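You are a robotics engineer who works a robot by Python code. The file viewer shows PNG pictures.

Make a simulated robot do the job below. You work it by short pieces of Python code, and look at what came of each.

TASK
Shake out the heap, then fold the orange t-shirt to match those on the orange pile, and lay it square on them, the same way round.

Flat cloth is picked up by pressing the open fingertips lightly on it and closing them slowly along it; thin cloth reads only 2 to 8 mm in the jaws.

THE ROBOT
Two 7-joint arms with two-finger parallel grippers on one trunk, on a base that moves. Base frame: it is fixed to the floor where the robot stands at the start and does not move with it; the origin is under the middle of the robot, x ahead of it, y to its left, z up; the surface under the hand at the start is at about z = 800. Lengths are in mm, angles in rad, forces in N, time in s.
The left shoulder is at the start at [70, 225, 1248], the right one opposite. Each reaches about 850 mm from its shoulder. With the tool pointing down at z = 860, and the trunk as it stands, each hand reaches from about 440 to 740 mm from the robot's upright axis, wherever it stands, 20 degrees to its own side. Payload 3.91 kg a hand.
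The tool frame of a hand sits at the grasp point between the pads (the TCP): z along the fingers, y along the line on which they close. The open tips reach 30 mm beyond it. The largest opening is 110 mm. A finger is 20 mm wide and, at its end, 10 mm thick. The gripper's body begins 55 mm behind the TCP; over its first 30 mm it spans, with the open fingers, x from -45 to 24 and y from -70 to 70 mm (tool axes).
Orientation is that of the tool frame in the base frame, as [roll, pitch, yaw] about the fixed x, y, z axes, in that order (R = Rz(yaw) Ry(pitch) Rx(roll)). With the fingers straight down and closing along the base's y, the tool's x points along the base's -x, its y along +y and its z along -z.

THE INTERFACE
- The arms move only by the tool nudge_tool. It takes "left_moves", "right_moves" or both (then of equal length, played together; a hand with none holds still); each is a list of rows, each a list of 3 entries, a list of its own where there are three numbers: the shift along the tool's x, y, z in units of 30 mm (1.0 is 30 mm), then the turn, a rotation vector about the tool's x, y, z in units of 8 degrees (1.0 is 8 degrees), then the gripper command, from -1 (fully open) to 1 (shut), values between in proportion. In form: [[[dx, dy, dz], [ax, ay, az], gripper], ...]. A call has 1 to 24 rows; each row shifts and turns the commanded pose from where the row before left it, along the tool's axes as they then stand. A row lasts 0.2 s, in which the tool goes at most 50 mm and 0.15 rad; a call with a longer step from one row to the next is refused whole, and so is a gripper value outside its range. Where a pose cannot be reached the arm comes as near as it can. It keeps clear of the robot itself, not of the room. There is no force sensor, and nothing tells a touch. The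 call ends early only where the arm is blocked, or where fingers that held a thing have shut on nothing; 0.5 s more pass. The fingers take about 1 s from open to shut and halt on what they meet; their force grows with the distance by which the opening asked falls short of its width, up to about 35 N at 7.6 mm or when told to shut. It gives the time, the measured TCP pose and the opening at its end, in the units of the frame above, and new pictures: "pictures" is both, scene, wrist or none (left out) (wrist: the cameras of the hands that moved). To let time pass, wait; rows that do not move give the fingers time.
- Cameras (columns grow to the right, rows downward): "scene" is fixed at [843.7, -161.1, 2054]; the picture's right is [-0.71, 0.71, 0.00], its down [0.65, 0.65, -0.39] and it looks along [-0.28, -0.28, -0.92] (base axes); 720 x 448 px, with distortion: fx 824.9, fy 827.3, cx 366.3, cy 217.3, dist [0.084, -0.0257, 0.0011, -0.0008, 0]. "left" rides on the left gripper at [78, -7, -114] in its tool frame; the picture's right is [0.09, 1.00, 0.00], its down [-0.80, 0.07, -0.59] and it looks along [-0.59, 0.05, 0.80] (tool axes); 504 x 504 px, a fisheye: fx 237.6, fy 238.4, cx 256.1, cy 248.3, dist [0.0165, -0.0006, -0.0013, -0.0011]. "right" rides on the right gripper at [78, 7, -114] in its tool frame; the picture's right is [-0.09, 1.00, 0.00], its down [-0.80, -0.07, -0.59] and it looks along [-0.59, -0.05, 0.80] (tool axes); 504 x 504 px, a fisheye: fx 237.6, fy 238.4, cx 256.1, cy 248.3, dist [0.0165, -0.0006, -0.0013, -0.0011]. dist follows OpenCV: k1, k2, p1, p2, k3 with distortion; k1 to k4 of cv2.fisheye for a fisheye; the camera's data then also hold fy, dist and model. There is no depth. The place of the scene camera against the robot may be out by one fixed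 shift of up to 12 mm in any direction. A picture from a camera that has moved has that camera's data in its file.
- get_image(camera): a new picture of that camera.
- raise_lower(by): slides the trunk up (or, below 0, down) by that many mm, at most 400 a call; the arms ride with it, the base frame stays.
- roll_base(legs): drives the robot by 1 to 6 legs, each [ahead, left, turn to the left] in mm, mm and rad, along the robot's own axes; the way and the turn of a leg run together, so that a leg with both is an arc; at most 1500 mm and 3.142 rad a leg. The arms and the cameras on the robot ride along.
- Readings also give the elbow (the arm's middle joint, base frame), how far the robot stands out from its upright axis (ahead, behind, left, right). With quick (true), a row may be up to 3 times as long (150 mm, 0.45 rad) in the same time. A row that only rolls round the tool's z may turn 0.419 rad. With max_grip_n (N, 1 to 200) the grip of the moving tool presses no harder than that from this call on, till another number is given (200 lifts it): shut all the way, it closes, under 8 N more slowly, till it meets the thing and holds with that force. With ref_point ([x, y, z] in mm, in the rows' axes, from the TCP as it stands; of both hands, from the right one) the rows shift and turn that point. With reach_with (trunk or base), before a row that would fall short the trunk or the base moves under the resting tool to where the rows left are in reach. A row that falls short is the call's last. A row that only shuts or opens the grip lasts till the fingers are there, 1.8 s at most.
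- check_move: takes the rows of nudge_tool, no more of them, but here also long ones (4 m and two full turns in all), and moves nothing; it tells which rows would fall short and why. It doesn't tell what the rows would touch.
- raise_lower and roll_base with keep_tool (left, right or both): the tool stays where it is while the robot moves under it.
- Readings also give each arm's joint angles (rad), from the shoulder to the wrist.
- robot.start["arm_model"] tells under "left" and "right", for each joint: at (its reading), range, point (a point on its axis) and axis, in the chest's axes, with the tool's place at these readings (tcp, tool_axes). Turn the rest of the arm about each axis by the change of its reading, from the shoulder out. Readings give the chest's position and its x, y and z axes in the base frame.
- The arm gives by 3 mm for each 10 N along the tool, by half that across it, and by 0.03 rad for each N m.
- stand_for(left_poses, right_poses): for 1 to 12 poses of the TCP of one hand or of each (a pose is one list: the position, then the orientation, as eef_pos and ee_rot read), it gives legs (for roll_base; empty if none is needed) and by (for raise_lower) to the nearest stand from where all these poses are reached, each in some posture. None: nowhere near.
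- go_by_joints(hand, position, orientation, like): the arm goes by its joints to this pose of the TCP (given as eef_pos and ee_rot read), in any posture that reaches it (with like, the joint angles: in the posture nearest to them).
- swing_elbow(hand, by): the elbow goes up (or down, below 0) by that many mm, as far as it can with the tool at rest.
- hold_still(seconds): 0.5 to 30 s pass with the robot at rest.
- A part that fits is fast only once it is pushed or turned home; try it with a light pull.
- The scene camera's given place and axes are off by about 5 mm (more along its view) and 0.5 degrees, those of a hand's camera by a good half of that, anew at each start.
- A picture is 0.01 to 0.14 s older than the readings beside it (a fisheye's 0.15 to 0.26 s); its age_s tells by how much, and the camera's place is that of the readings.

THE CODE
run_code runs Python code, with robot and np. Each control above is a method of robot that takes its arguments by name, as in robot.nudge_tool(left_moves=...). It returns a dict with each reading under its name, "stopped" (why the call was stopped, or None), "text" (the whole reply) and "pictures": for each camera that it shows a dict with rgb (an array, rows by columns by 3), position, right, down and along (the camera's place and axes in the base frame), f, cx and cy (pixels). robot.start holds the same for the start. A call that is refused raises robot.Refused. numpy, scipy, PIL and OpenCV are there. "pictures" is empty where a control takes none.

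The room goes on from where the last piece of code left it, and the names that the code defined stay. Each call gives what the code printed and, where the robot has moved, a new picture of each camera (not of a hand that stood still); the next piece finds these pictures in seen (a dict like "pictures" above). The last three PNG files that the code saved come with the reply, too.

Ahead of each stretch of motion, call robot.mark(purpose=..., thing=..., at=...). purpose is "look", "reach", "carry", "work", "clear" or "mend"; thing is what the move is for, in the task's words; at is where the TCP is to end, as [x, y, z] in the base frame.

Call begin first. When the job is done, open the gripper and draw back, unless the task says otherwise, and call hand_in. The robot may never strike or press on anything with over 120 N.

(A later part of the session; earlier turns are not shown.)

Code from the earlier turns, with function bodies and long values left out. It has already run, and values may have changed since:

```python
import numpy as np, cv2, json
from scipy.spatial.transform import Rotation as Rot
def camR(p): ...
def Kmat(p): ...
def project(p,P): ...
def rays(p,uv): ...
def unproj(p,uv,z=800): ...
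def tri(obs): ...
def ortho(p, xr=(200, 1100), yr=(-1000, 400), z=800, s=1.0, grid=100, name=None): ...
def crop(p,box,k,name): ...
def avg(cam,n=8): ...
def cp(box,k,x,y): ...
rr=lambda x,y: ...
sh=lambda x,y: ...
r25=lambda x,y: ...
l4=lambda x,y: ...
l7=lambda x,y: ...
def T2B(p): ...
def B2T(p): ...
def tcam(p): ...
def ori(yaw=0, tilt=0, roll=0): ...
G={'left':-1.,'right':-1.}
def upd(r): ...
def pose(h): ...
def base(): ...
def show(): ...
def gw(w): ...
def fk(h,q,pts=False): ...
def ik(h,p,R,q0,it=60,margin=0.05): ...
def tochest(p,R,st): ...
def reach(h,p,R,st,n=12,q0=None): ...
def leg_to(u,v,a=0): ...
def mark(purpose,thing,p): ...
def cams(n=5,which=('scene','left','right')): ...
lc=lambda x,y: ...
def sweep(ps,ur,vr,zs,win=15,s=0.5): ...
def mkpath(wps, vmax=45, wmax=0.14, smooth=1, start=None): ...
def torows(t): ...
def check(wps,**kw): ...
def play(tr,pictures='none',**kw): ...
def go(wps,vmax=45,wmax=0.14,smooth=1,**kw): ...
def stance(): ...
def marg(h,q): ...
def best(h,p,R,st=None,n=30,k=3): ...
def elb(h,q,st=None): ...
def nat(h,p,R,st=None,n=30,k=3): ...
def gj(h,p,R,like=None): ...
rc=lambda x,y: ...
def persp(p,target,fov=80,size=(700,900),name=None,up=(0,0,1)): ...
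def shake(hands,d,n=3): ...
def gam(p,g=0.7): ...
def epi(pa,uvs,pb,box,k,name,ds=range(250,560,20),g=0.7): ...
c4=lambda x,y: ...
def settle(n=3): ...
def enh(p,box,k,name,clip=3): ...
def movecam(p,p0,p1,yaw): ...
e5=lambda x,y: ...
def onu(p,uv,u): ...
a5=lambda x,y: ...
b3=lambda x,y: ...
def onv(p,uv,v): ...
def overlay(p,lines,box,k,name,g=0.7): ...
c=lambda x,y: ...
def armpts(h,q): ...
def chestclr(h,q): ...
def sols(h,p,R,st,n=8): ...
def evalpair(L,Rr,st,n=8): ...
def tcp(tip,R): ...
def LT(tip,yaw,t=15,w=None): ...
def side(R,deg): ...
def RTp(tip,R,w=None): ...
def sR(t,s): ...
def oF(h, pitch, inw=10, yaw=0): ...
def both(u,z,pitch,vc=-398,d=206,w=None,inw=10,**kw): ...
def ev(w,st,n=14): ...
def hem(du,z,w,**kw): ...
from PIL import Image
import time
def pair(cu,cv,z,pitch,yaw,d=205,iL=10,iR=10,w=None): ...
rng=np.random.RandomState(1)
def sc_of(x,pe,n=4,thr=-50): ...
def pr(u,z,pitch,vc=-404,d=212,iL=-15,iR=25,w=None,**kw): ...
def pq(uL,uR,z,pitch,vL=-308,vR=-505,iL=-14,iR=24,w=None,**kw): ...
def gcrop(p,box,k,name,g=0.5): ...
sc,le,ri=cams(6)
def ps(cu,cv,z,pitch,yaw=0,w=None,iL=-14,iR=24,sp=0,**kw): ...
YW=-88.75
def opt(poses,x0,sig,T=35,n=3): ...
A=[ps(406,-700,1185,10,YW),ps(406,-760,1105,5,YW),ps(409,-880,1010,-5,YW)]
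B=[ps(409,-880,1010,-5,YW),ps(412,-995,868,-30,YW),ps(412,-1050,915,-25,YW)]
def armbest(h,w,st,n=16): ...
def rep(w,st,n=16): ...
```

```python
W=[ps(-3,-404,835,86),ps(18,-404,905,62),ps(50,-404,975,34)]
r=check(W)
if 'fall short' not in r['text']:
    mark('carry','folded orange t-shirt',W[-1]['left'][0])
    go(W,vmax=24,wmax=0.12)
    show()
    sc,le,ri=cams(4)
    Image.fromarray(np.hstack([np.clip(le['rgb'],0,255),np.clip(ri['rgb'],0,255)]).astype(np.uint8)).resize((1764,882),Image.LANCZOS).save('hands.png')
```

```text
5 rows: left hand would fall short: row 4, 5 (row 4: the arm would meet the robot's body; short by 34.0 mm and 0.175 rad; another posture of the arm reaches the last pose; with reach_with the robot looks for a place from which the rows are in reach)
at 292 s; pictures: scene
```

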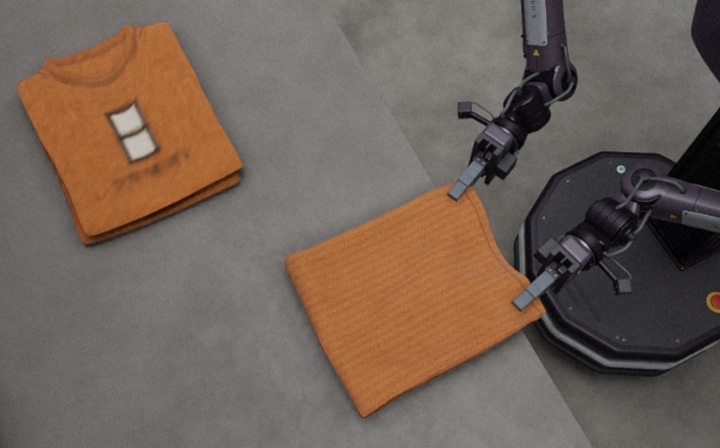

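```python
st=stance();print(st)
for w,nm in ((ps(-3,-404,813,90),'now'),(ps(10,-404,875,72),'a'),(ps(18,-404,905,62),'b'),(ps(50,-404,975,34),'c')):
    a=sols('left',*w['left'][:2],st,30)
    a.sort(key=lambda q:fk('left',q)[2][3][2])
    print(nm)
    for q in a[::max(1,len(a)//6)]:
        print('  ',np.round(q,2),'elb',np.round(fk('left',q)[2][3]),'m',round(marg('left',q).min(),2),'c',round(chestclr('left',q)))
for W in ([ps(-3,-404,835,86),ps(18,-404,905,62)],[ps(-3,-404,835,86),ps(18,-380,905,62),ps(40,-330,975,34,-8)],[ps(-3,-404,835,86),ps(25,-404,890,62),ps(70,-404,950,40)]):
    check(W,vmax=40,wmax=0.14)
```

```text
(np.float64(-501.40810442721795), np.float64(-406.75442568545475), np.float64(0.03937880753605573), 1210.6)
now
   [ 0.02  0.19 -1.11  1.43  1.34 -0.04 -1.26] elb [  82.  267. -298.] m 0.13 c 48
   [ 0.09  0.22 -1.21  1.41  1.41 -0.12 -1.22] elb [ 100.  275. -295.] m 0.05 c 54
   [ 0.09  0.22 -1.22  1.41  1.42 -0.12 -1.22] elb [ 101.  276. -295.] m 0.05 c 54
   [-0.39 -0.2  -0.44  1.58  0.62  0.41 -1.69] elb [ -28.  160. -278.] m 0.2 c -36
   [ 1.21  0.16 -2.41  1.6  -0.42 -1.96  1.32] elb [ 341.  261. -118.] m 0.05 c 94
   [ 1.24  0.13 -2.47  1.61 -0.28 -1.95  1.24] elb [ 344.  255. -111.] m 0.06 c 93
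   [ 1.26  0.11 -2.51  1.62 -0.18 -1.95  1.17] elb [ 347.  250. -106.] m 0.05 c 92
a
   [ 0.02  0.2  -1.    1.85  1.31 -0.46 -1.74] elb [  85.  271. -297.] m 0.16 c 9
   [ 0.89  0.45 -1.53  1.83 -1.42 -1.92  1.45] elb [ 283.  341. -175.] m 0.05 c 112
   [ 0.93  0.46 -1.58  1.85 -1.34 -1.89  1.41] elb [ 289.  343. -165.] m 0.11 c 115
   [ 1.25  0.49 -2.    1.95 -0.58 -1.75  0.99] elb [324. 352. -93.] m 0.25 c 126
   [ 1.37  0.45 -2.19  1.97 -0.16 -1.73  0.73] elb [335. 345. -65.] m 0.27 c 126
   [ 1.49  0.33 -2.46  1.95  0.51 -1.75  0.33] elb [352. 312. -38.] m 0.11 c 121
   [ 1.5   0.31 -2.48  1.95  0.57 -1.75  0.29] elb [354. 308. -36.] m 0.08 c 120
b
   [-0.14 -0.15 -0.7   1.98  1.16 -0.5  -2.21] elb [  41.  171. -294.] m 0.25 c -28
   [ 0.75  0.49 -1.18  1.95 -1.35 -1.78  1.04] elb [ 259.  353. -194.] m 0.12 c 113
   [ 0.99  0.63 -1.52  2.03 -0.69 -1.67  0.66] elb [ 280.  387. -139.] m 0.33 c 138
   [ 1.2   0.64 -1.86  2.06  0.01 -1.65  0.22] elb [299. 393. -97.] m 0.36 c 139
   [ 1.34  0.55 -2.14  2.04  0.64 -1.67 -0.17] elb [321. 371. -70.] m 0.34 c 130
   [ 1.49  0.3  -2.44  1.94  1.41 -1.8  -0.61] elb [354. 306. -37.] m 0.06 c 119
   [ 1.95 -0.29 -2.5   1.95 -1.4  -0.67  2.54] elb [336. 131.  91.] m 0.06 c 56
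c
   [ 0.45  0.03 -0.41  1.91 -0.73 -1.96 -0.46] elb [ 214.  229. -262.] m 0.05 c 25
   [ 1.96  0.28 -1.98  1.8  -1.42 -0.3   1.57] elb [340. 295. 104.] m 0.05 c 108
   [ 1.96  0.28 -1.98  1.81 -1.42 -0.3   1.57] elb [340. 295. 104.] m 0.05 c 108
   [ 1.99  0.27 -2.01  1.81 -1.39 -0.28  1.59] elb [338. 291. 111.] m 0.08 c 105
   [ 2.    0.26 -2.03  1.81 -1.37 -0.27  1.59] elb [337. 289. 115.] m 0.09 c 104
   [ 2.03  0.25 -2.06  1.82 -1.34 -0.25  1.6 ] elb [334. 285. 123.] m 0.12 c 101
   [ 2.16  0.17 -2.21  1.84 -1.2  -0.15  1.66] elb [321. 263. 155.] m 0.26 c 88
   [ 2.41 -0.08 -2.5   1.9  -0.84  0.04  1.84] elb [277. 192. 211.] m 0.06 c 57
4 rows: every row is in reach
8 rows: left hand would fall short: row 6, 7, 8 (row 6: the arm would meet the robot's body; short by 17.0 mm and 0.087 rad; another posture of the arm reaches the last pose; with reach_with the robot looks for a place from which the rows are in reach)
7 rows: left hand would fall short: row 5, 6, 7 (row 5: the arm would meet the robot's body; short by 10.0 mm and 0.035 rad; another posture of the arm reaches the last pose; with reach_with the robot looks for a place from which the rows are in reach)
at 292 s; pictures: scene
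```

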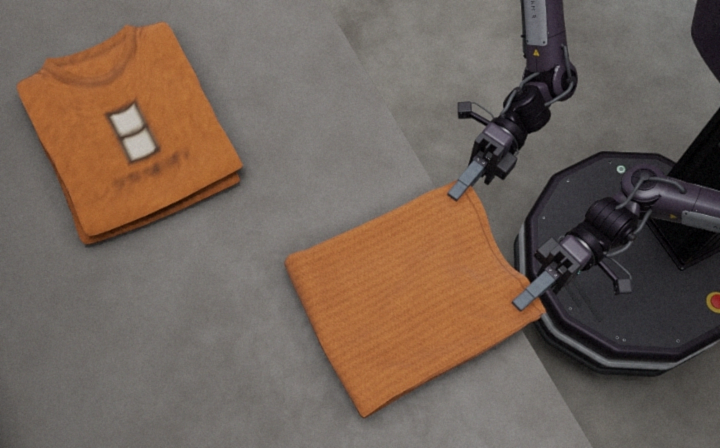

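```python
import re
print([l for l in robot.start['text'].split('\n') if 'trunk' in l.lower()][:5]); print([k for k in robot.start])
V={
'v1':[ps(-3,-404,835,86),ps(18,-404,895,68),ps(10,-330,895,66,-22),ps(10,-260,920,40,-35),ps(16,-190,960,12,-42)],
'v2':[ps(-3,-404,835,86),ps(18,-404,880,78),ps(10,-260,870,70,-30),ps(10,-220,900,45,-38),ps(16,-190,960,12,-42)],
'v3':[ps(-3,-404,835,86),ps(18,-404,880,78),ps(16,-190,880,70,-42),ps(16,-190,900,45,-42),ps(16,-190,960,12,-42)],
}
for k,W in V.items():
    print(k);check(W,vmax=45,wmax=0.14)
```

```text
['trunk travel left (down, up): [-743.0, 197.0]']
['stopped', 'text', 'clock', 'left_eef_pos', 'left_ee_rot', 'left_grip_width', 'left_joint angles', 'left_elbow', 'right_eef_pos', 'right_ee_rot', 'right_grip_width', 'right_joint angles', 'right_elbow', 'trunk travel left (down, up)', 'robot x, y, heading', 'stands out', 'chest position', 'chest axes', 'pictures', 'arm_model']
v1
15 rows: right hand would fall short: row 10, 11, 12, 13, 14, 15 (row 10: the arm would meet the robot's body; short by 20.0 mm and 0.105 rad; another posture of the arm reaches the last pose; with reach_with the robot looks for a place from which the rows are in reach)
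v2
17 rows: right hand would fall short: row 10, 11, 12, 13, 14, 15, 16, 17 (row 10: the arm would meet the robot's body; short by 16.0 mm and 0.122 rad; another posture of the arm reaches the last pose; with reach_with the robot looks for a place from which the rows are in reach)
v3
19 rows: right hand would fall short: row 9, 10, 11, 12, 13, 14, 15, 16, 17, 18, 19 (row 9: the arm would meet the robot's body; short by 31.0 mm and 0.087 rad; another posture of the arm reaches the last pose; with reach_with the robot looks for a place from which the rows are in reach)
at 292 s; pictures: scene
```

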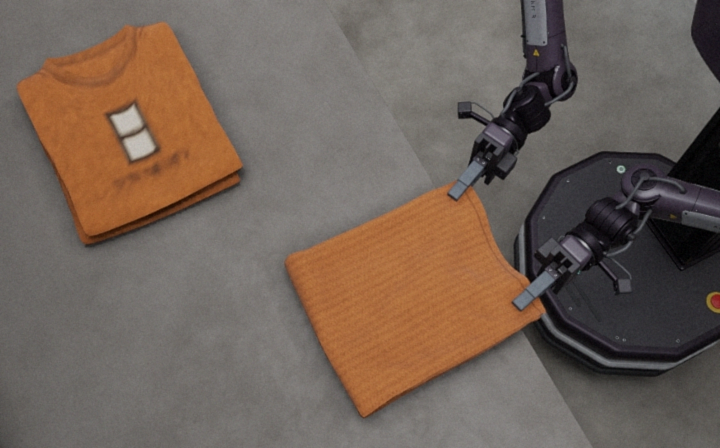

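```python
def p2(cu,cv,z,pL,pR,yaw=0,**kw):
    o=ps(cu,cv,z,pL,yaw,**kw);o['right']=ps(cu,cv,z,pR,yaw,**kw)['right'];return o
def chk(W,**kw):
    tr=mkpath(W,**{'vmax':60,'wmax':0.2,'smooth':1,**kw})
    n=len(next(iter(tr.values())))-1
    r=robot.check_move(**{h+'_moves':torows(t)[:24] for h,t in tr.items()})
    return n,re.sub(r'; another posture.*?reach(?=\))','',r['text'])[:230]
V={
'v4':[ps(-3,-404,835,86),p2(18,-404,895,68,45),p2(10,-330,895,66,25,-22),p2(10,-260,920,40,15,-35),ps(16,-190,960,12,-42)],
'v5':[ps(-3,-404,835,86),p2(18,-404,895,68,45),p2(10,-360,895,66,30,-16),p2(10,-300,920,35,15,-28),ps(16,-190,960,12,-42)],
'v6':[ps(-3,-404,835,86),p2(25,-404,900,68,45),p2(25,-340,905,64,30,-20),p2(20,-280,925,35,15,-30),ps(16,-190,960,12,-42)],
'v7':[ps(-3,-404,835,86),p2(25,-404,900,68,45),p2(25,-300,905,64,30,-12),p2(20,-250,925,35,15,-25),ps(16,-190,960,12,-42)],
}
for k,W in V.items():
    print(k,chk(W))
```

```text
v4 (14, 'every row is in reach')
v5 (13, 'every row is in reach')
v6 (14, 'every row is in reach')
v7 (13, 'every row is in reach')
at 292 s; pictures: scene
```

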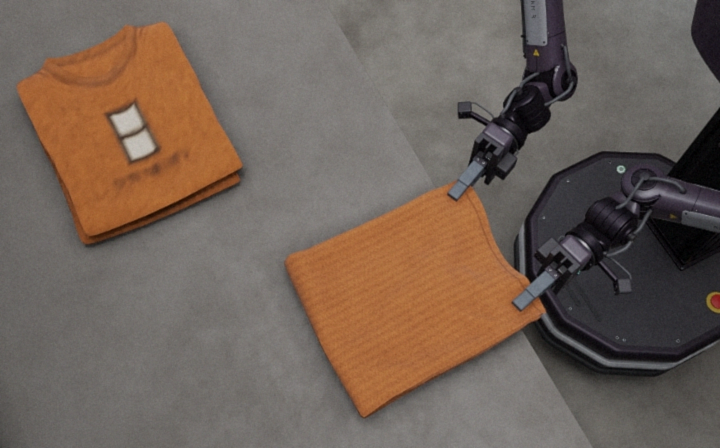

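```python
W=V['v6'][:2]
mark('carry','folded orange t-shirt',W[-1]['left'][0])
go(W,vmax=22,wmax=0.13)
show()
sc,le,ri=cams(4)
Image.fromarray(np.hstack([np.clip(le['rgb'],0,255),np.clip(ri['rgb'],0,255)]).astype(np.uint8)).resize((1764,882),Image.LANCZOS).save('hands.png')
```

```text
left 8 rows; err [-0.1 -0.8 -0.1] 0.003 w 6.5
right 8 rows; err [-0.3  0.2 -0.3] 0.006 w 6.1
left [  -2.1 -316.1  910.8] z [ 0.9   0.24 -0.36] y [ 0.38 -0.    0.93] w 6.5 q [-0.04  0.02 -0.84  1.92  1.23 -0.47 -1.98] elb [-432. -185.  910.]
right [   2.8 -527.   921.6] z [ 0.65  0.4  -0.65] y [-0.71 -0.   -0.71] w 6.1 q [ 1.1   1.15 -1.49  2.15 -0.42 -0.54  0.35] elb [-303. -891. 1147.]
base [-501.4 -406.8    0. ] chest z 1210.6 clock 294.7 stopped None
at 295 s; pictures: scene, right, left, hands.png
```

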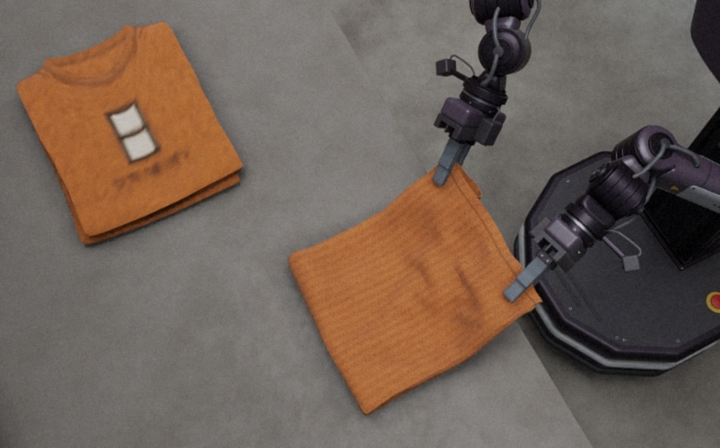

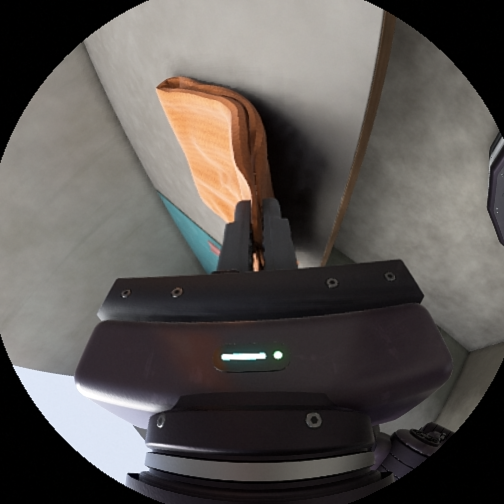

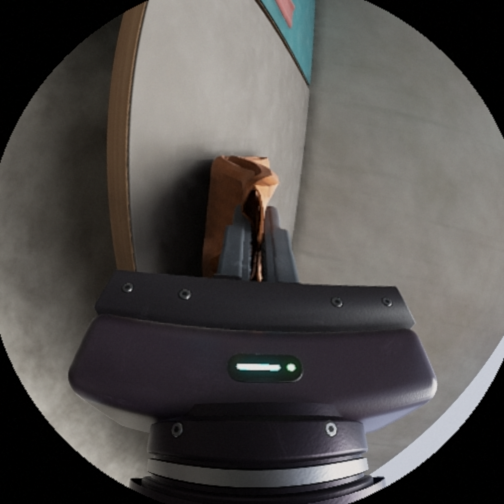

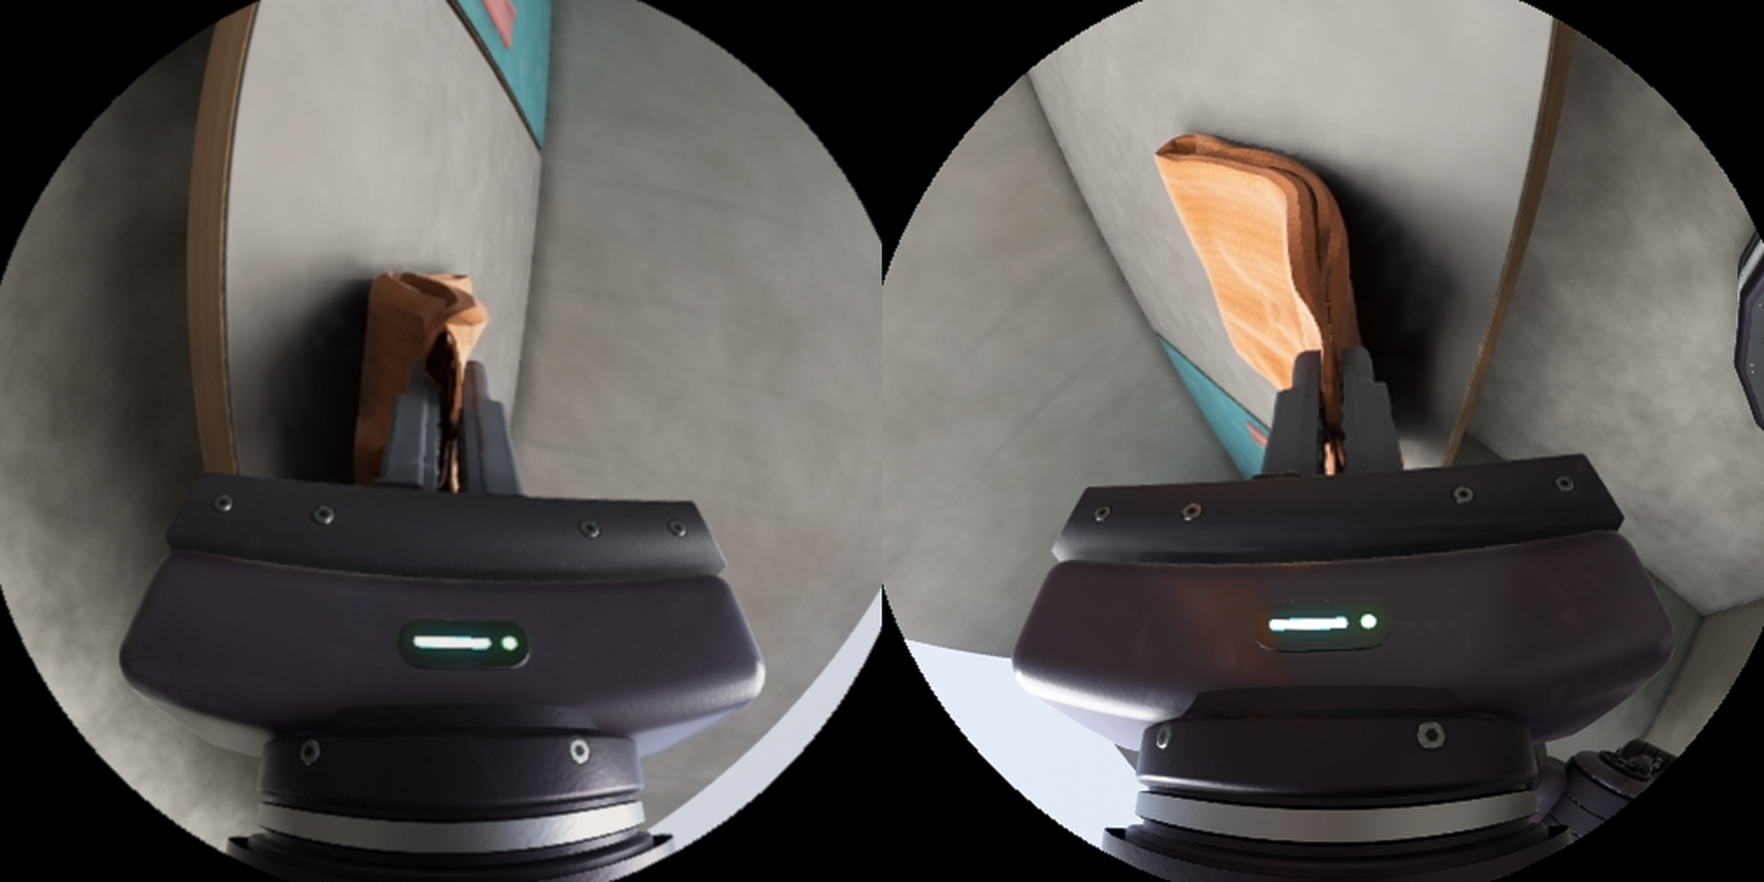

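```python
mark('carry','folded orange t-shirt',pose('left')[0]+[0,0,220])
r=upd(robot.raise_lower(by=220)); show()
dz=pose('left')[0][2]-910.8
W=[p2(25,-340,908+dz,64,30,-20),p2(20,-280,925+dz,35,15,-30),ps(16,-190,950+dz,12,-42)]
print(dz,chk(W))
sc,le,ri=cams(4)
Image.fromarray(np.hstack([np.clip(le['rgb'],0,255),np.clip(ri['rgb'],0,255)]).astype(np.uint8)).resize((1764,882),Image.LANCZOS).save('hands.png')
```

```text
left [  -1.5 -316.7 1129.9] z [ 0.9   0.24 -0.36] y [ 0.38 -0.    0.93] w 6.5 q [-0.04  0.02 -0.84  1.92  1.23 -0.47 -1.98] elb [-432. -185. 1130.]
right [   3.4 -527.7 1140.2] z [ 0.65  0.4  -0.65] y [-0.71 -0.   -0.71] w 6.1 q [ 1.11  1.15 -1.51  2.15 -0.41 -0.54  0.35] elb [-303. -891. 1368.]
base [-501.4 -406.8    0. ] chest z 1430.2 clock 298.0 stopped None
219.10000000000014 (9, 'every row is in reach')
at 299 s; pictures: scene, right, left, hands.png
```

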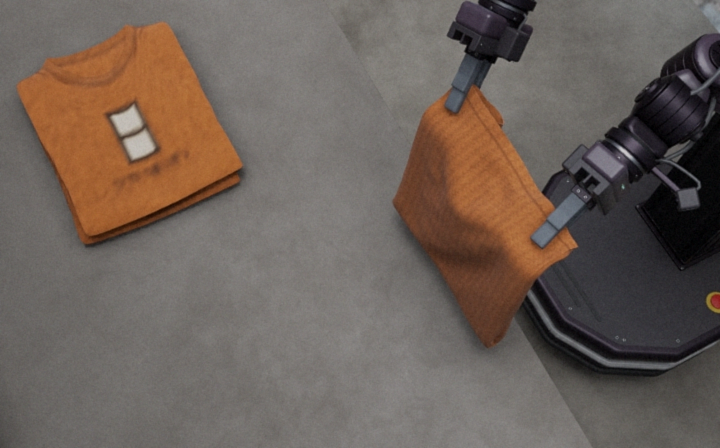

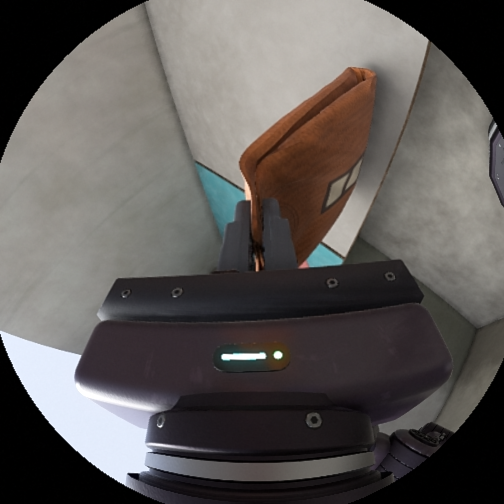

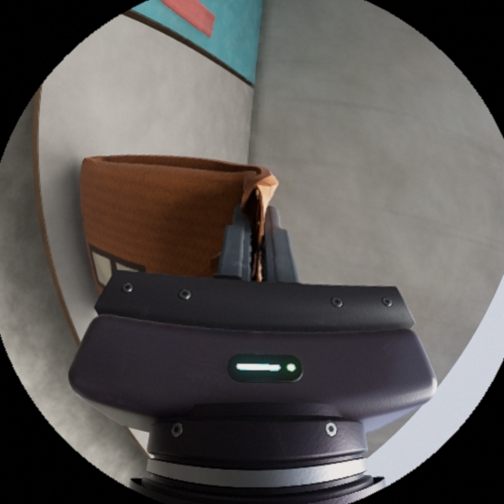

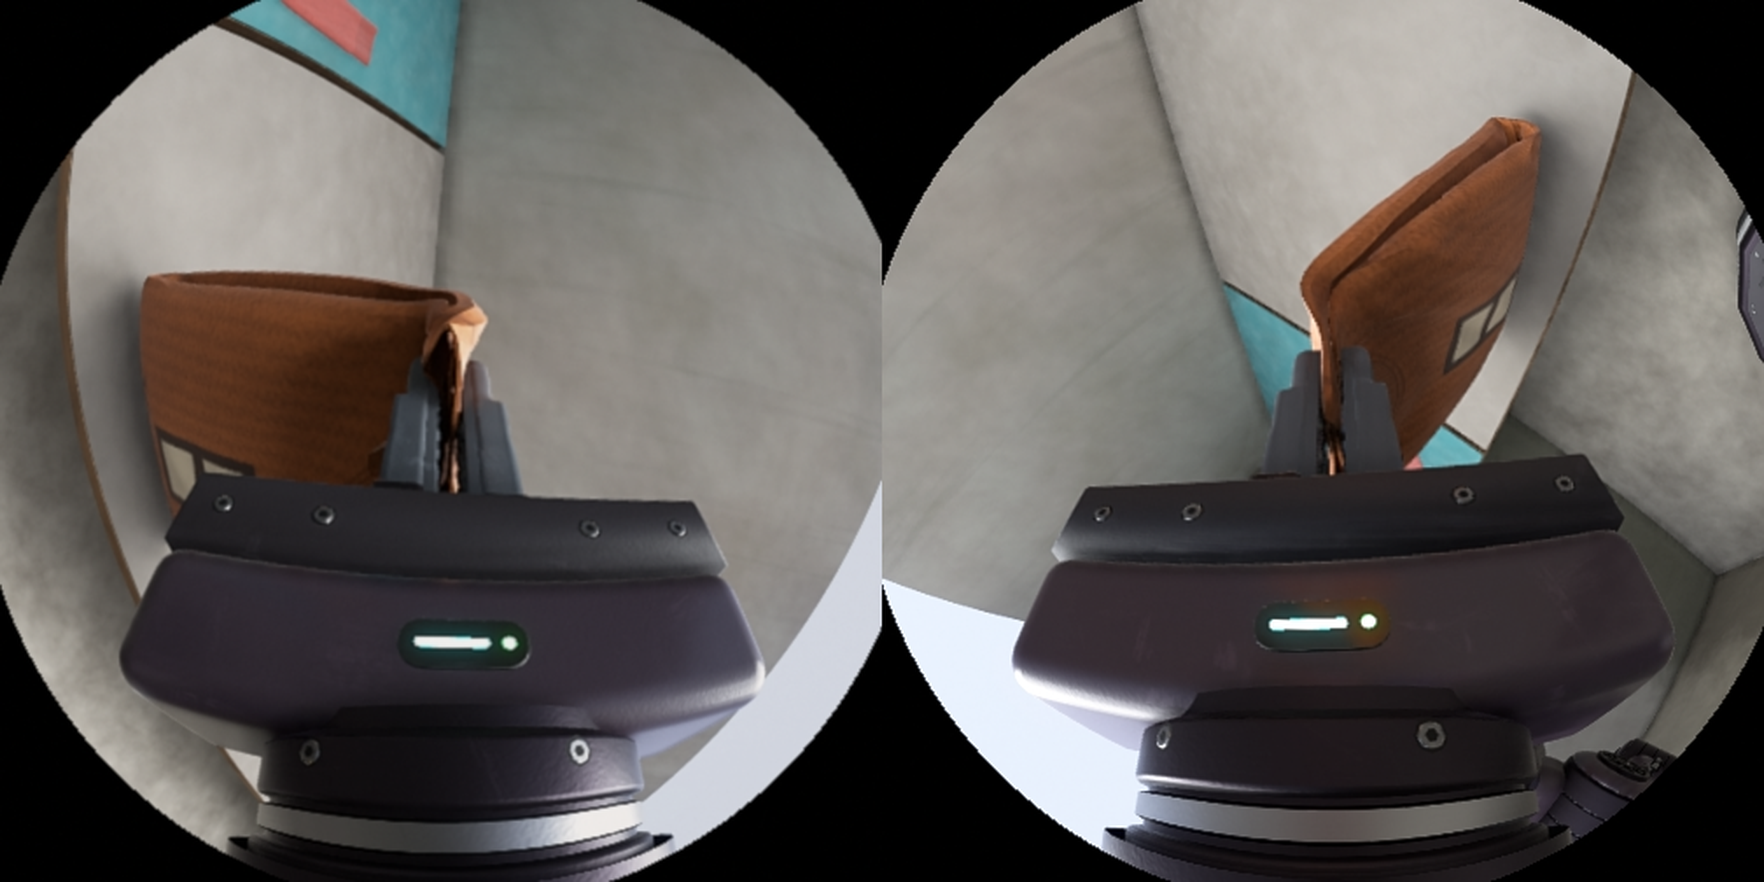

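```python
mark('carry','folded orange t-shirt',W[-1]['left'][0])
go(W,vmax=26,wmax=0.11)
show()
def rel(w,stA,stB):
    # poses w meant for stance stB, moved rigidly so that they can be checked from stance stA
    Rz=Rot.from_euler('z',stA[2]-stB[2],degrees=True).as_matrix();o={}
    for h in w:
        if h in('left','right'):
            p,R=w[h][:2];o[h]=(Rz@(p-[stB[0],stB[1],stB[3]])+[stA[0],stA[1],stA[3]],Rz@R,w[h][2])
        else:o[h]=w[h]
    return o
st=stance()
for stA in ((-105,-470,-47,st[3]),(-95,-500,-47,st[3]),(-90,-530,-47,st[3])):
    Wl=[ps(406,-700,1160,8,YW),ps(406,-725,1115,5,YW),ps(407,-800,1070,0,YW),ps(409,-870,1010,-3,YW)]
    print(stA,chk([rel(w,st,stA) for w in Wl]))
```

```text
left 14 rows; err [-1.2  1.4 -0.8] 0.012 w 6.1
right 14 rows; err [-0.4  1.7  1.9] 0.004 w 6.1
left [  69.7 -118.6 1196.8] z [ 0.32  0.04 -0.95] y [ 0.73 -0.65  0.22] w 6.1 q [ 0.46 -0.04  0.21  1.81 -0.29 -1.93 -2.21] elb [-281. -182. 1169.]
right [ -71.6 -275.5 1201.2] z [ 0.41  0.18 -0.89] y [-0.73  0.65 -0.21] w 6.1 q [ 1.83 -0.03 -1.74  1.77 -1.26 -0.24  2.48] elb [-140. -598. 1504.]
base [-501.4 -406.8    0. ] chest z 1429.5 clock 303.7 stopped None
(-105, -470, -47, 1429.5) (6, 'every row is in reach')
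(-95, -500, -47, 1429.5) (6, 'every row is in reach')
(-90, -530, -47, 1429.5) (7, 'every row is in reach')
at 304 s; pictures: scene, right, left
```

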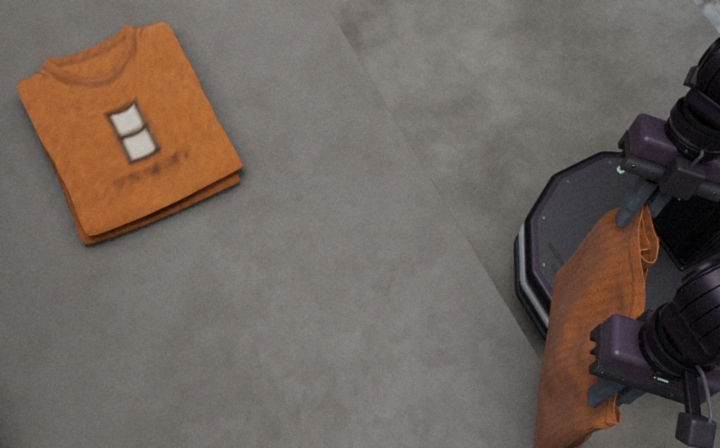

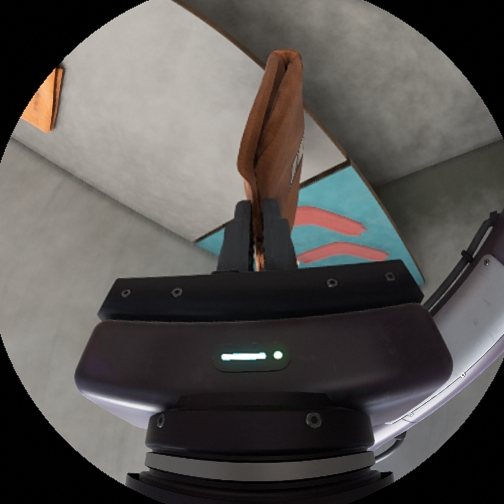

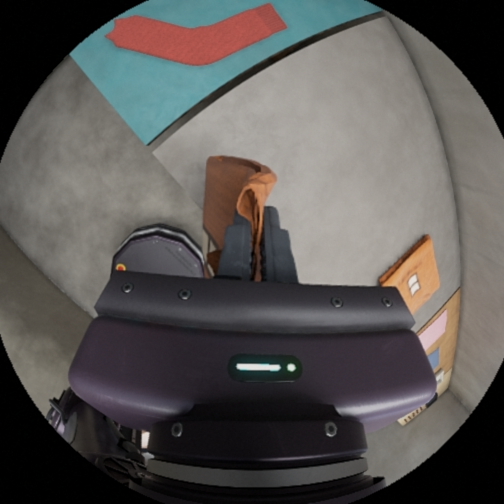

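```python
hang=[ps(406,-700,1160,8,YW),ps(406,-725,1115,5,YW),ps(407,-800,1070,0,YW),ps(409,-870,1010,-3,YW)]
def tail(pe): return [ps(411,-945,930,pe*0.6,YW),ps(412,-992,872,pe,YW),ps(412,-1045,915,pe,YW)]
print('one stance')
for stA in ((-85,-640,-47),(-85,-700,-45),(-85,-700,-35),(-85,-760,-35),(-85,-800,-25),(-85,-620,-58)):
    a=(*stA,st[3])
    for dzz in (0,-100):
        b=(*stA,st[3]+dzz)
        print(stA,dzz,chk([rel(w,st,a) for w in hang]+[rel(w,st,b) for w in hang[-1:]+tail(-15)],vmax=70))
print('two')
a=(-95,-520,-47,st[3])
for b in ((-95,-800,-47,st[3]),(-95,-850,-47,st[3]),(-95,-850,-40,st[3]),(-95,-900,-35,st[3]),(-95,-850,-47,st[3]-50)):
    for pe in (-25,-35):
        print(b,pe,chk([rel(w,st,a) for w in hang]+[rel(w,st,b) for w in hang[-1:]+tail(pe)],vmax=70))
```

```text
one stance
(-85, -640, -47) 0 (14, 'left hand would fall short: row 2, 3, 13, 14 (row 2: joint 6 at its end (1 is at the shoulder); short by 15.0 mm and 0.0 rad; the last pose is in reach with the trunk moved by -250.0 mm; with reach_with the robot looks for a place')
(-85, -640, -47) -100 (15, 'left hand would fall short: row 2, 3, 15 (row 2: joint 6 at its end (1 is at the shoulder); short by 15.0 mm and 0.0 rad; the last pose is in reach with the trunk moved by -150.0 mm; with reach_with the robot looks for a place fro')
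(-85, -700, -45) 0 (15, 'left hand would fall short: row 3, 4, 15 (row 3: joint 6 at its end (1 is at the shoulder); short by 52.0 mm and 0.035 rad; the last pose is in reach with the trunk moved by -150.0 mm; with reach_with the robot looks for a place f')
(-85, -700, -45) -100 (16, 'left hand would fall short: row 3, 4 (row 3: joint 6 at its end (1 is at the shoulder); short by 52.0 mm and 0.035 rad; the last pose is in reach with the trunk moved by -50.0 mm; with reach_with the robot looks for a place from w')
(-85, -700, -35) 0 (14, 'left hand would fall short: row 13, 14 (row 13: the arm is stretched; short by 33.0 mm and 0.052 rad; no clear posture reaches the last pose from here; it does with the base 71.0 mm ahead and -71.0 to the left and the trunk moved ')
(-85, -700, -35) -100 (15, 'left hand would fall short: row 15 (row 15: joint 4 at its end (1 is at the shoulder); short by 36.0 mm and 0.0 rad; no clear posture reaches the last pose from here; it does with the base 71.0 mm ahead and -71.0 to the left and t')
(-85, -760, -35) 0 (14, 'left hand would fall short: row 2, 3, 5, 14 (row 2: joint 6 at its end (1 is at the shoulder); short by 16.0 mm and 0.017 rad; no clear posture reaches the last pose from here; it does with the base 71.0 mm ahead and -71.0 to the ')
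(-85, -760, -35) -100 (15, 'left hand would fall short: row 2, 3, 5 (row 2: joint 6 at its end (1 is at the shoulder); short by 16.0 mm and 0.017 rad; no clear posture reaches the last pose from here; it does with the base 0.0 mm ahead and -100.0 to the left')
(-85, -800, -25) 0 (14, 'left hand would fall short: row 4, 5, 6, 13, 14 (row 4: the arm would meet the other arm; short by 30.0 mm and 0.052 rad; no clear posture reaches the last pose from here; it does with the base 100.0 mm ahead and 0.0 to the left; ')
(-85, -800, -25) -100 (15, 'left hand would fall short: row 4, 5, 6 (row 4: the arm would meet the other arm; short by 30.0 mm and 0.052 rad; no clear posture reaches the last pose from here; it does with the base 100.0 mm ahead and 0.0 to the left; it does ')
(-85, -620, -58) 0 (15, 'left hand would fall short: row 2, 3, 4, 14, 15 (row 2: joint 6 at its end (1 is at the shoulder); short by 20.0 mm and 0.017 rad; the last pose is in reach with the trunk moved by -100.0 mm; with reach_with the robot looks for a ')
(-85, -620, -58) -100 (16, 'left hand would fall short: row 2, 3, 4 (row 2: joint 6 at its end (1 is at the shoulder); short by 20.0 mm and 0.017 rad)\nright hand would fall short: row 3, 4, 5 (row 3: the arm would meet the other arm; short by 24.0 mm and 0.0')
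two
(-95, -800, -47, 1429.5) -25 (15, 'every row is in reach')
(-95, -800, -47, 1429.5) -35 (15, 'left hand would fall short: row 15 (row 15: joint 4 at its end (1 is at the shoulder); short by 19.0 mm and 0.0 rad; the last pose is in reach with the trunk moved by -150.0 mm; with reach_with the robot looks for a place from whi')
(-95, -850, -47, 1429.5) -25 (16, 'every row is in reach')
(-95, -850, -47, 1429.5) -35 (16, 'every row is in reach')
(-95, -850, -40, 1429.5) -25 (16, 'every row is in reach')
(-95, -850, -40, 1429.5) -35 (16, 'every row is in reach')
(-95, -900, -35, 1429.5) -25 (16, 'every row is in reach')
(-95, -900, -35, 1429.5) -35 (16, 'every row is in reach')
(-95, -850, -47, 1379.5) -25 (16, 'every row is in reach')
(-95, -850, -47, 1379.5) -35 (16, 'every row is in reach')
at 304 s; pictures: scene
```

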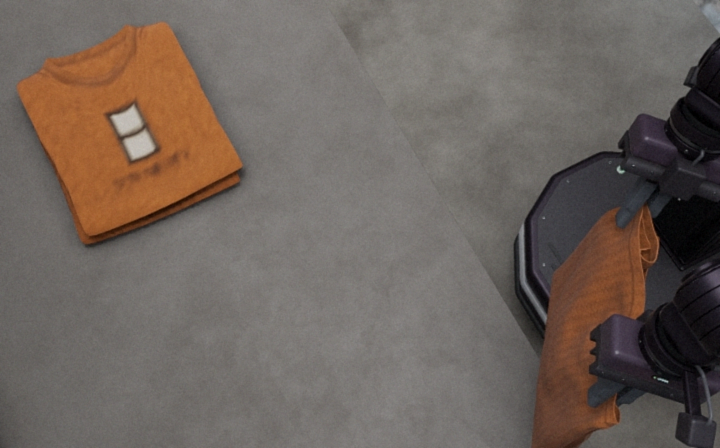

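```python
mark('carry','folded orange t-shirt',ps(410,-712,1169,12,YW)['left'][0])
r=upd(robot.roll_base(legs=[leg_to(-100,-482,-47)])); print(r['stopped'])
settle();show()
sc,le,ri=cams(4)
Image.fromarray(np.clip(sc['rgb'],0,255).astype(np.uint8)).resize((1440,896),Image.LANCZOS).save('sc.png')
Image.fromarray(np.hstack([np.clip(le['rgb'],0,255),np.clip(ri['rgb'],0,255)]).astype(np.uint8)).resize((1764,882),Image.LANCZOS).save('hands.png')
```

```text
None
left [ 497.4 -694.6 1196.9] z [ 0.25 -0.2  -0.95] y [ 0.03 -0.98  0.21] w 6.1 q [ 0.46 -0.04  0.21  1.81 -0.29 -1.94 -2.21] elb [ 210. -483. 1169.]
right [ 287.1 -700.1 1200.9] z [ 0.41 -0.18 -0.89] y [-0.03  0.98 -0.21] w 5.7 q [ 1.83 -0.02 -1.74  1.76 -1.26 -0.24  2.48] elb [   4. -871. 1504.]
base [ -99.2 -472.1  -46.7] chest z 1429.5 clock 308.4 stopped None
at 309 s; pictures: scene, right, left, sc.png, hands.png
```

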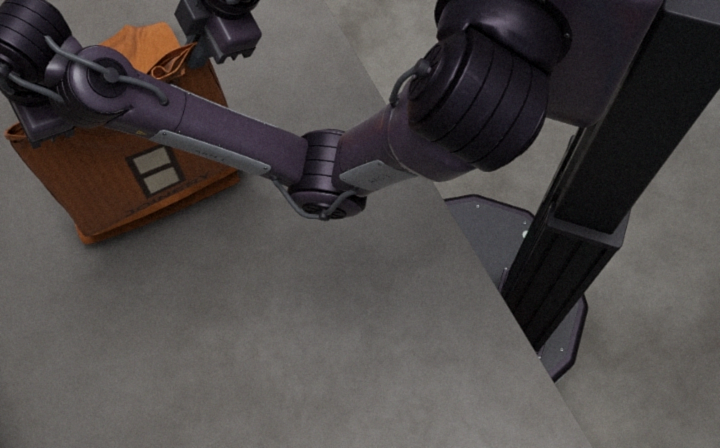

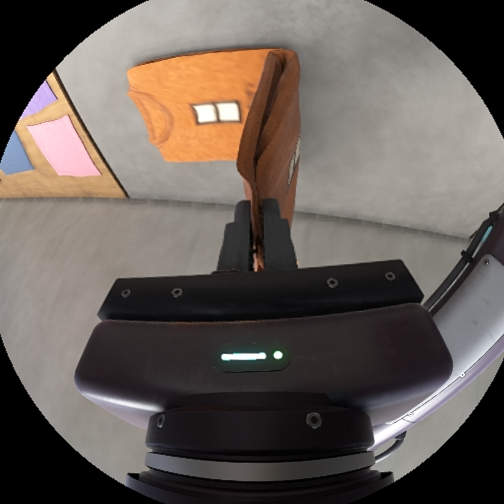

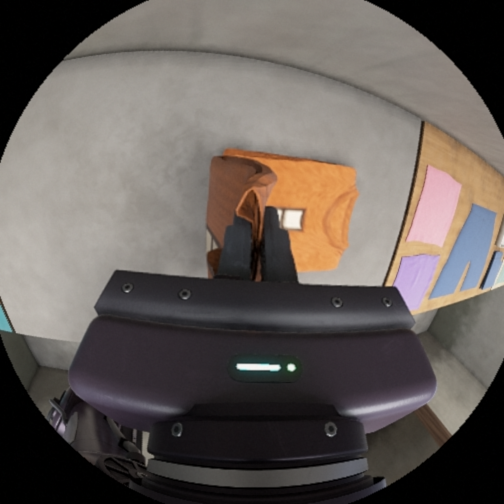

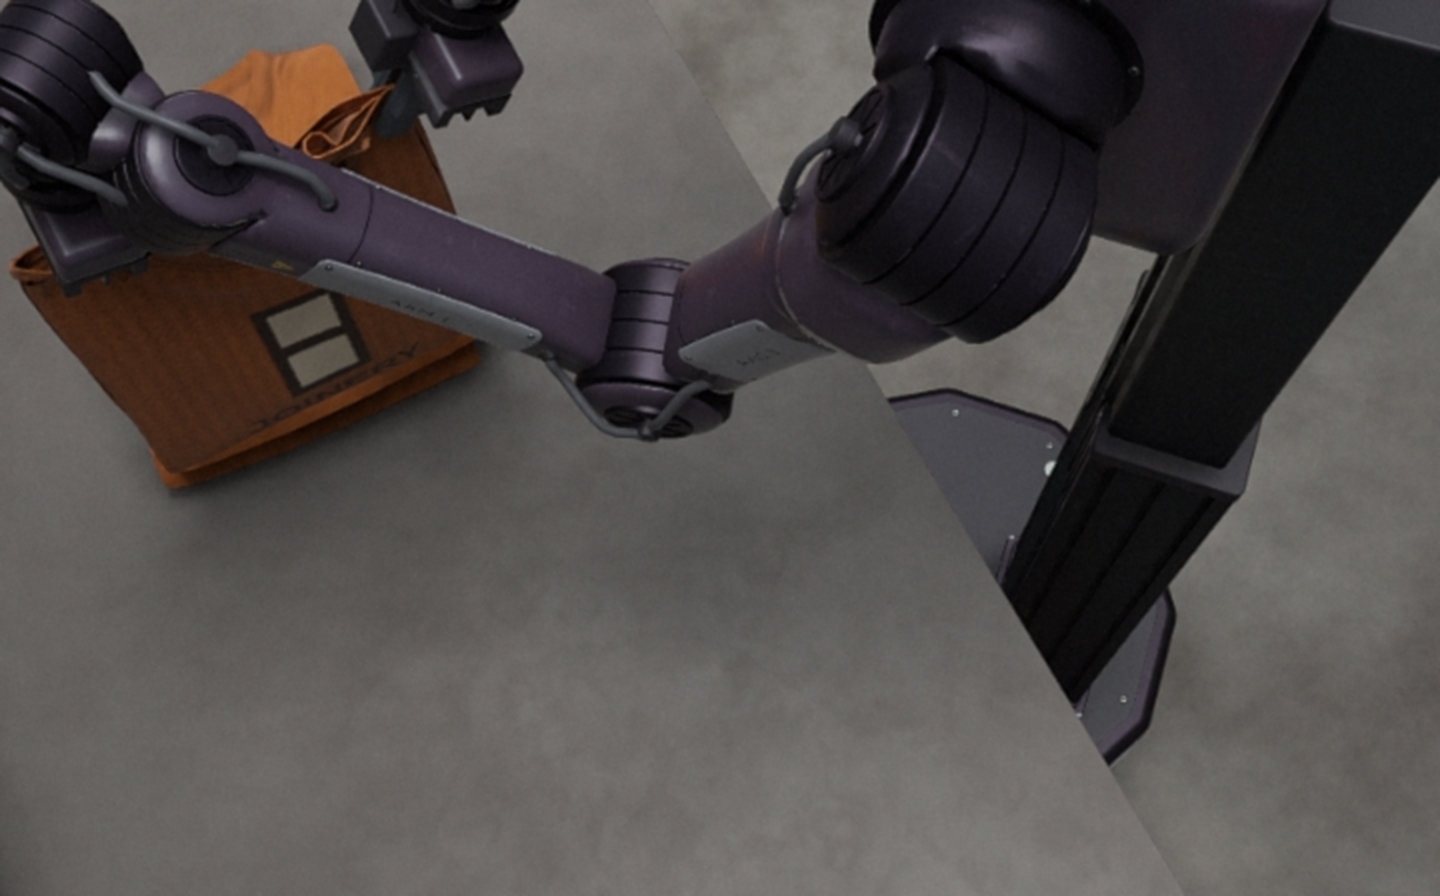

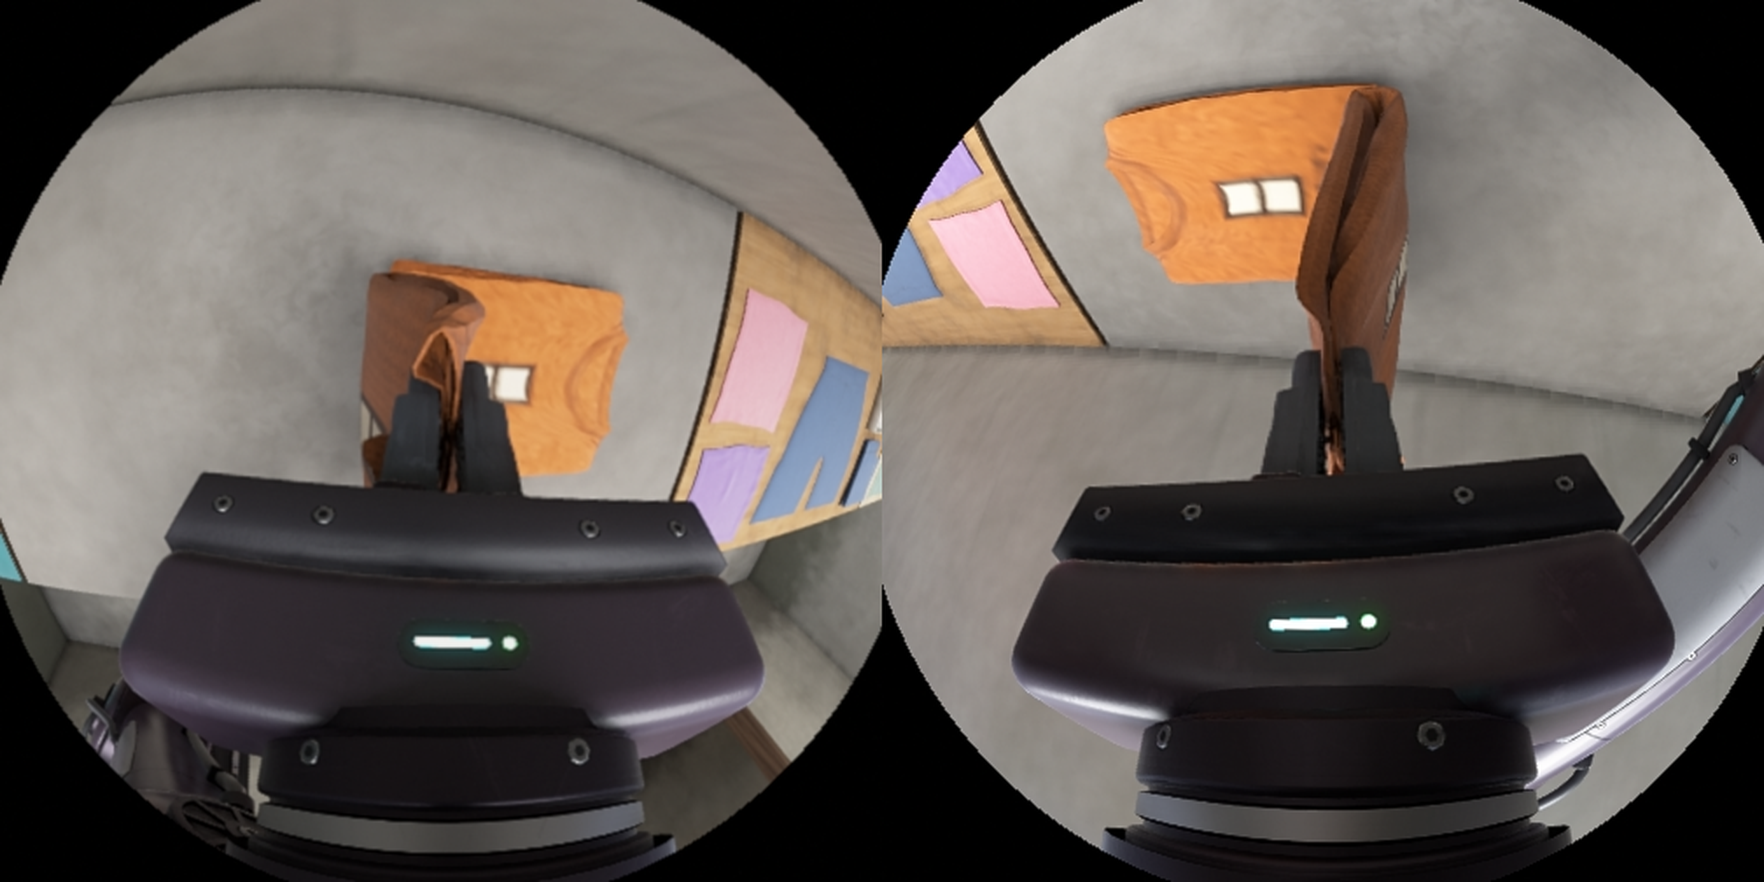

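```python
ortho(le,(200,620),(-1120,-620),z=836,s=2,grid=50,name='o2.png')
ortho(ri,(200,620),(-1120,-620),z=836,s=2,grid=50,name='o3.png')
print('far corner', tri([(sc,(172/2,473/2)),(le,(376/1.75,275/1.75))]) if False else '')
print(le['position'],ri['position'],sc['position'])
for z in (865,875,885):
    print(z,'sc far',unproj(sc,(172/2-.25,473/2-.25),z).round(),'le far',unproj(le,(372/1.75-.2,277/1.75-.2),z).round(),'ri near',unproj(ri,((1398-882)/1.75-.2,90/1.75-.2),z).round(),unproj(ri,((1355-882)/1.75-.2,92/1.75-.2),z).round())
```

```text
far corner 
[ 544.93 -657.43 1320.5 ] [ 169.56 -681.17 1269.6 ] [ 371.22  -78.69 2054.  ]
865 sc far [[ 534. -699.  865.]] le far [[ 534. -685.  865.]] ri near [[ 269. -697.  865.]] [[ 273. -735.  865.]]
875 sc far [[ 533. -693.  875.]] le far [[ 535. -685.  875.]] ri near [[ 267. -696.  875.]] [[ 271. -734.  875.]]
885 sc far [[ 531. -688.  885.]] le far [[ 535. -684.  885.]] ri near [[ 264. -696.  885.]] [[ 268. -732.  885.]]
at 309 s; pictures: o2.png, o3.png
```

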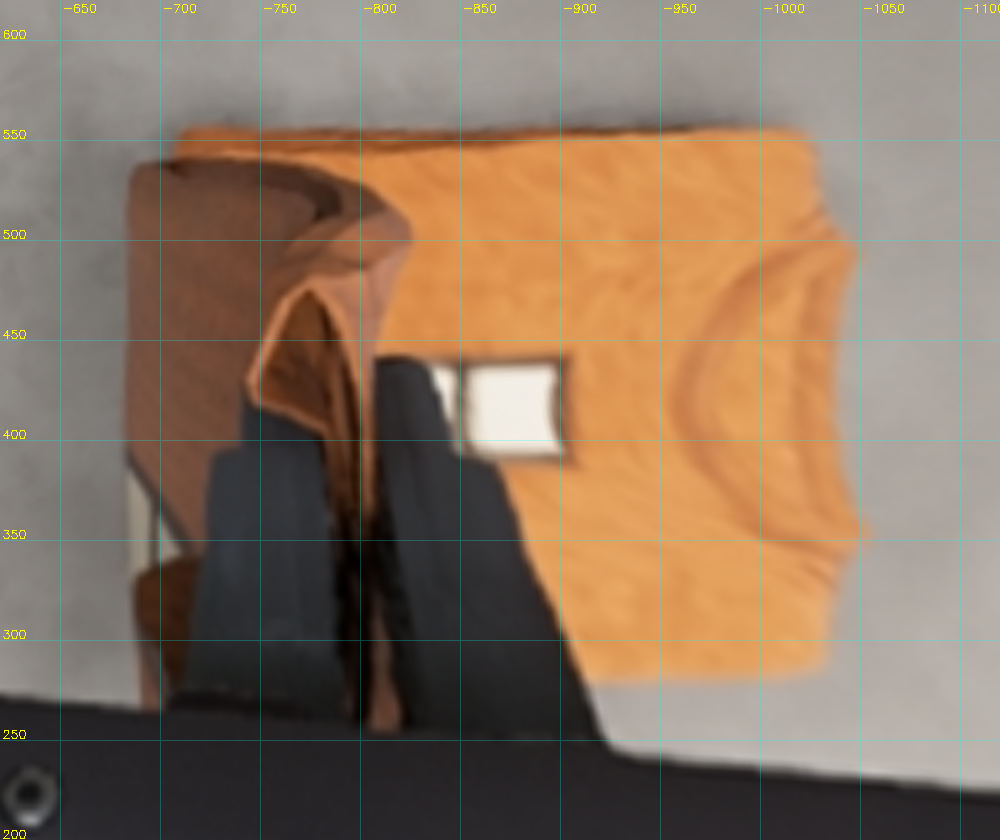

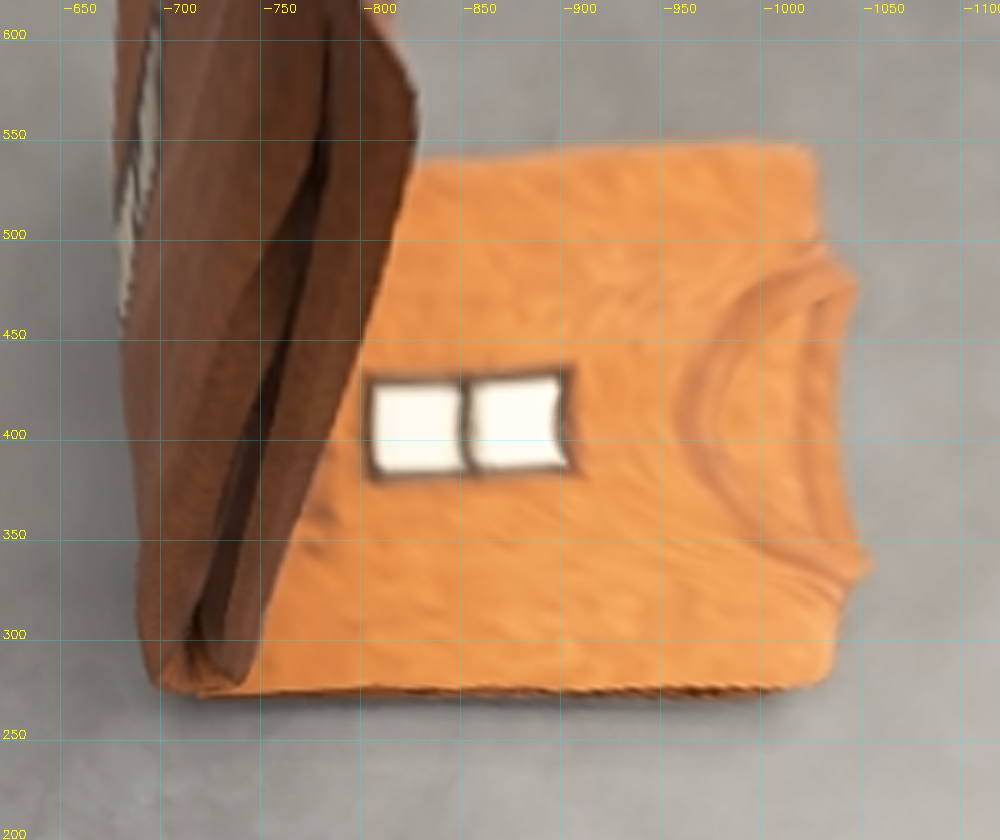

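```python
W=[ps(416,-710,1135,6,YW),ps(416,-722,1112,3,YW),ps(416,-752,1088,0,YW),ps(416,-795,1055,-2,YW),ps(416,-848,1008,-4,YW)]
c=chk(W,vmax=30);print(c)
if 'fall short' not in c[1]:
    mark('carry','folded orange t-shirt onto the pile',W[-1]['left'][0])
    go(W,vmax=20,wmax=0.1)
    show()
    sc,le,ri=cams(4)
    ortho(sc,(200,620),(-1120,-620),z=842,s=2,grid=50,name='o1.png')
    ortho(le,(200,620),(-1120,-620),z=840,s=2,grid=50,name='o2.png')
    ortho(ri,(200,620),(-1120,-620),z=840,s=2,grid=50,name='o3.png')
```

```text
(10, 'every row is in reach')
left 13 rows; err [ 0.1 -1.1  0.3] 0.005 w 6.1
right 13 rows; err [-0.5 -0.8  0.2] 0.002 w 5.7
left [ 504.8 -849.2 1037.3] z [ 0.24  0.07 -0.97] y [ 0.02 -1.   -0.07] w 6.1 q [ 0.87  0.01 -0.34  0.73 -0.19 -1.5  -1.9 ] elb [ 275. -547. 1249.]
right [ 292.4 -853.6 1039. ] z [ 0.41  0.07 -0.91] y [-0.02  1.    0.07] w 5.7 q [ 1.51  0.31 -1.98  1.45 -0.72 -0.08  1.88] elb [ -69. -941. 1403.]
base [ -99.2 -472.1  -46.7] chest z 1428.1 clock 313.0 stopped None
at 313 s; pictures: scene, right, left, o1.png, o2.png, o3.png
```

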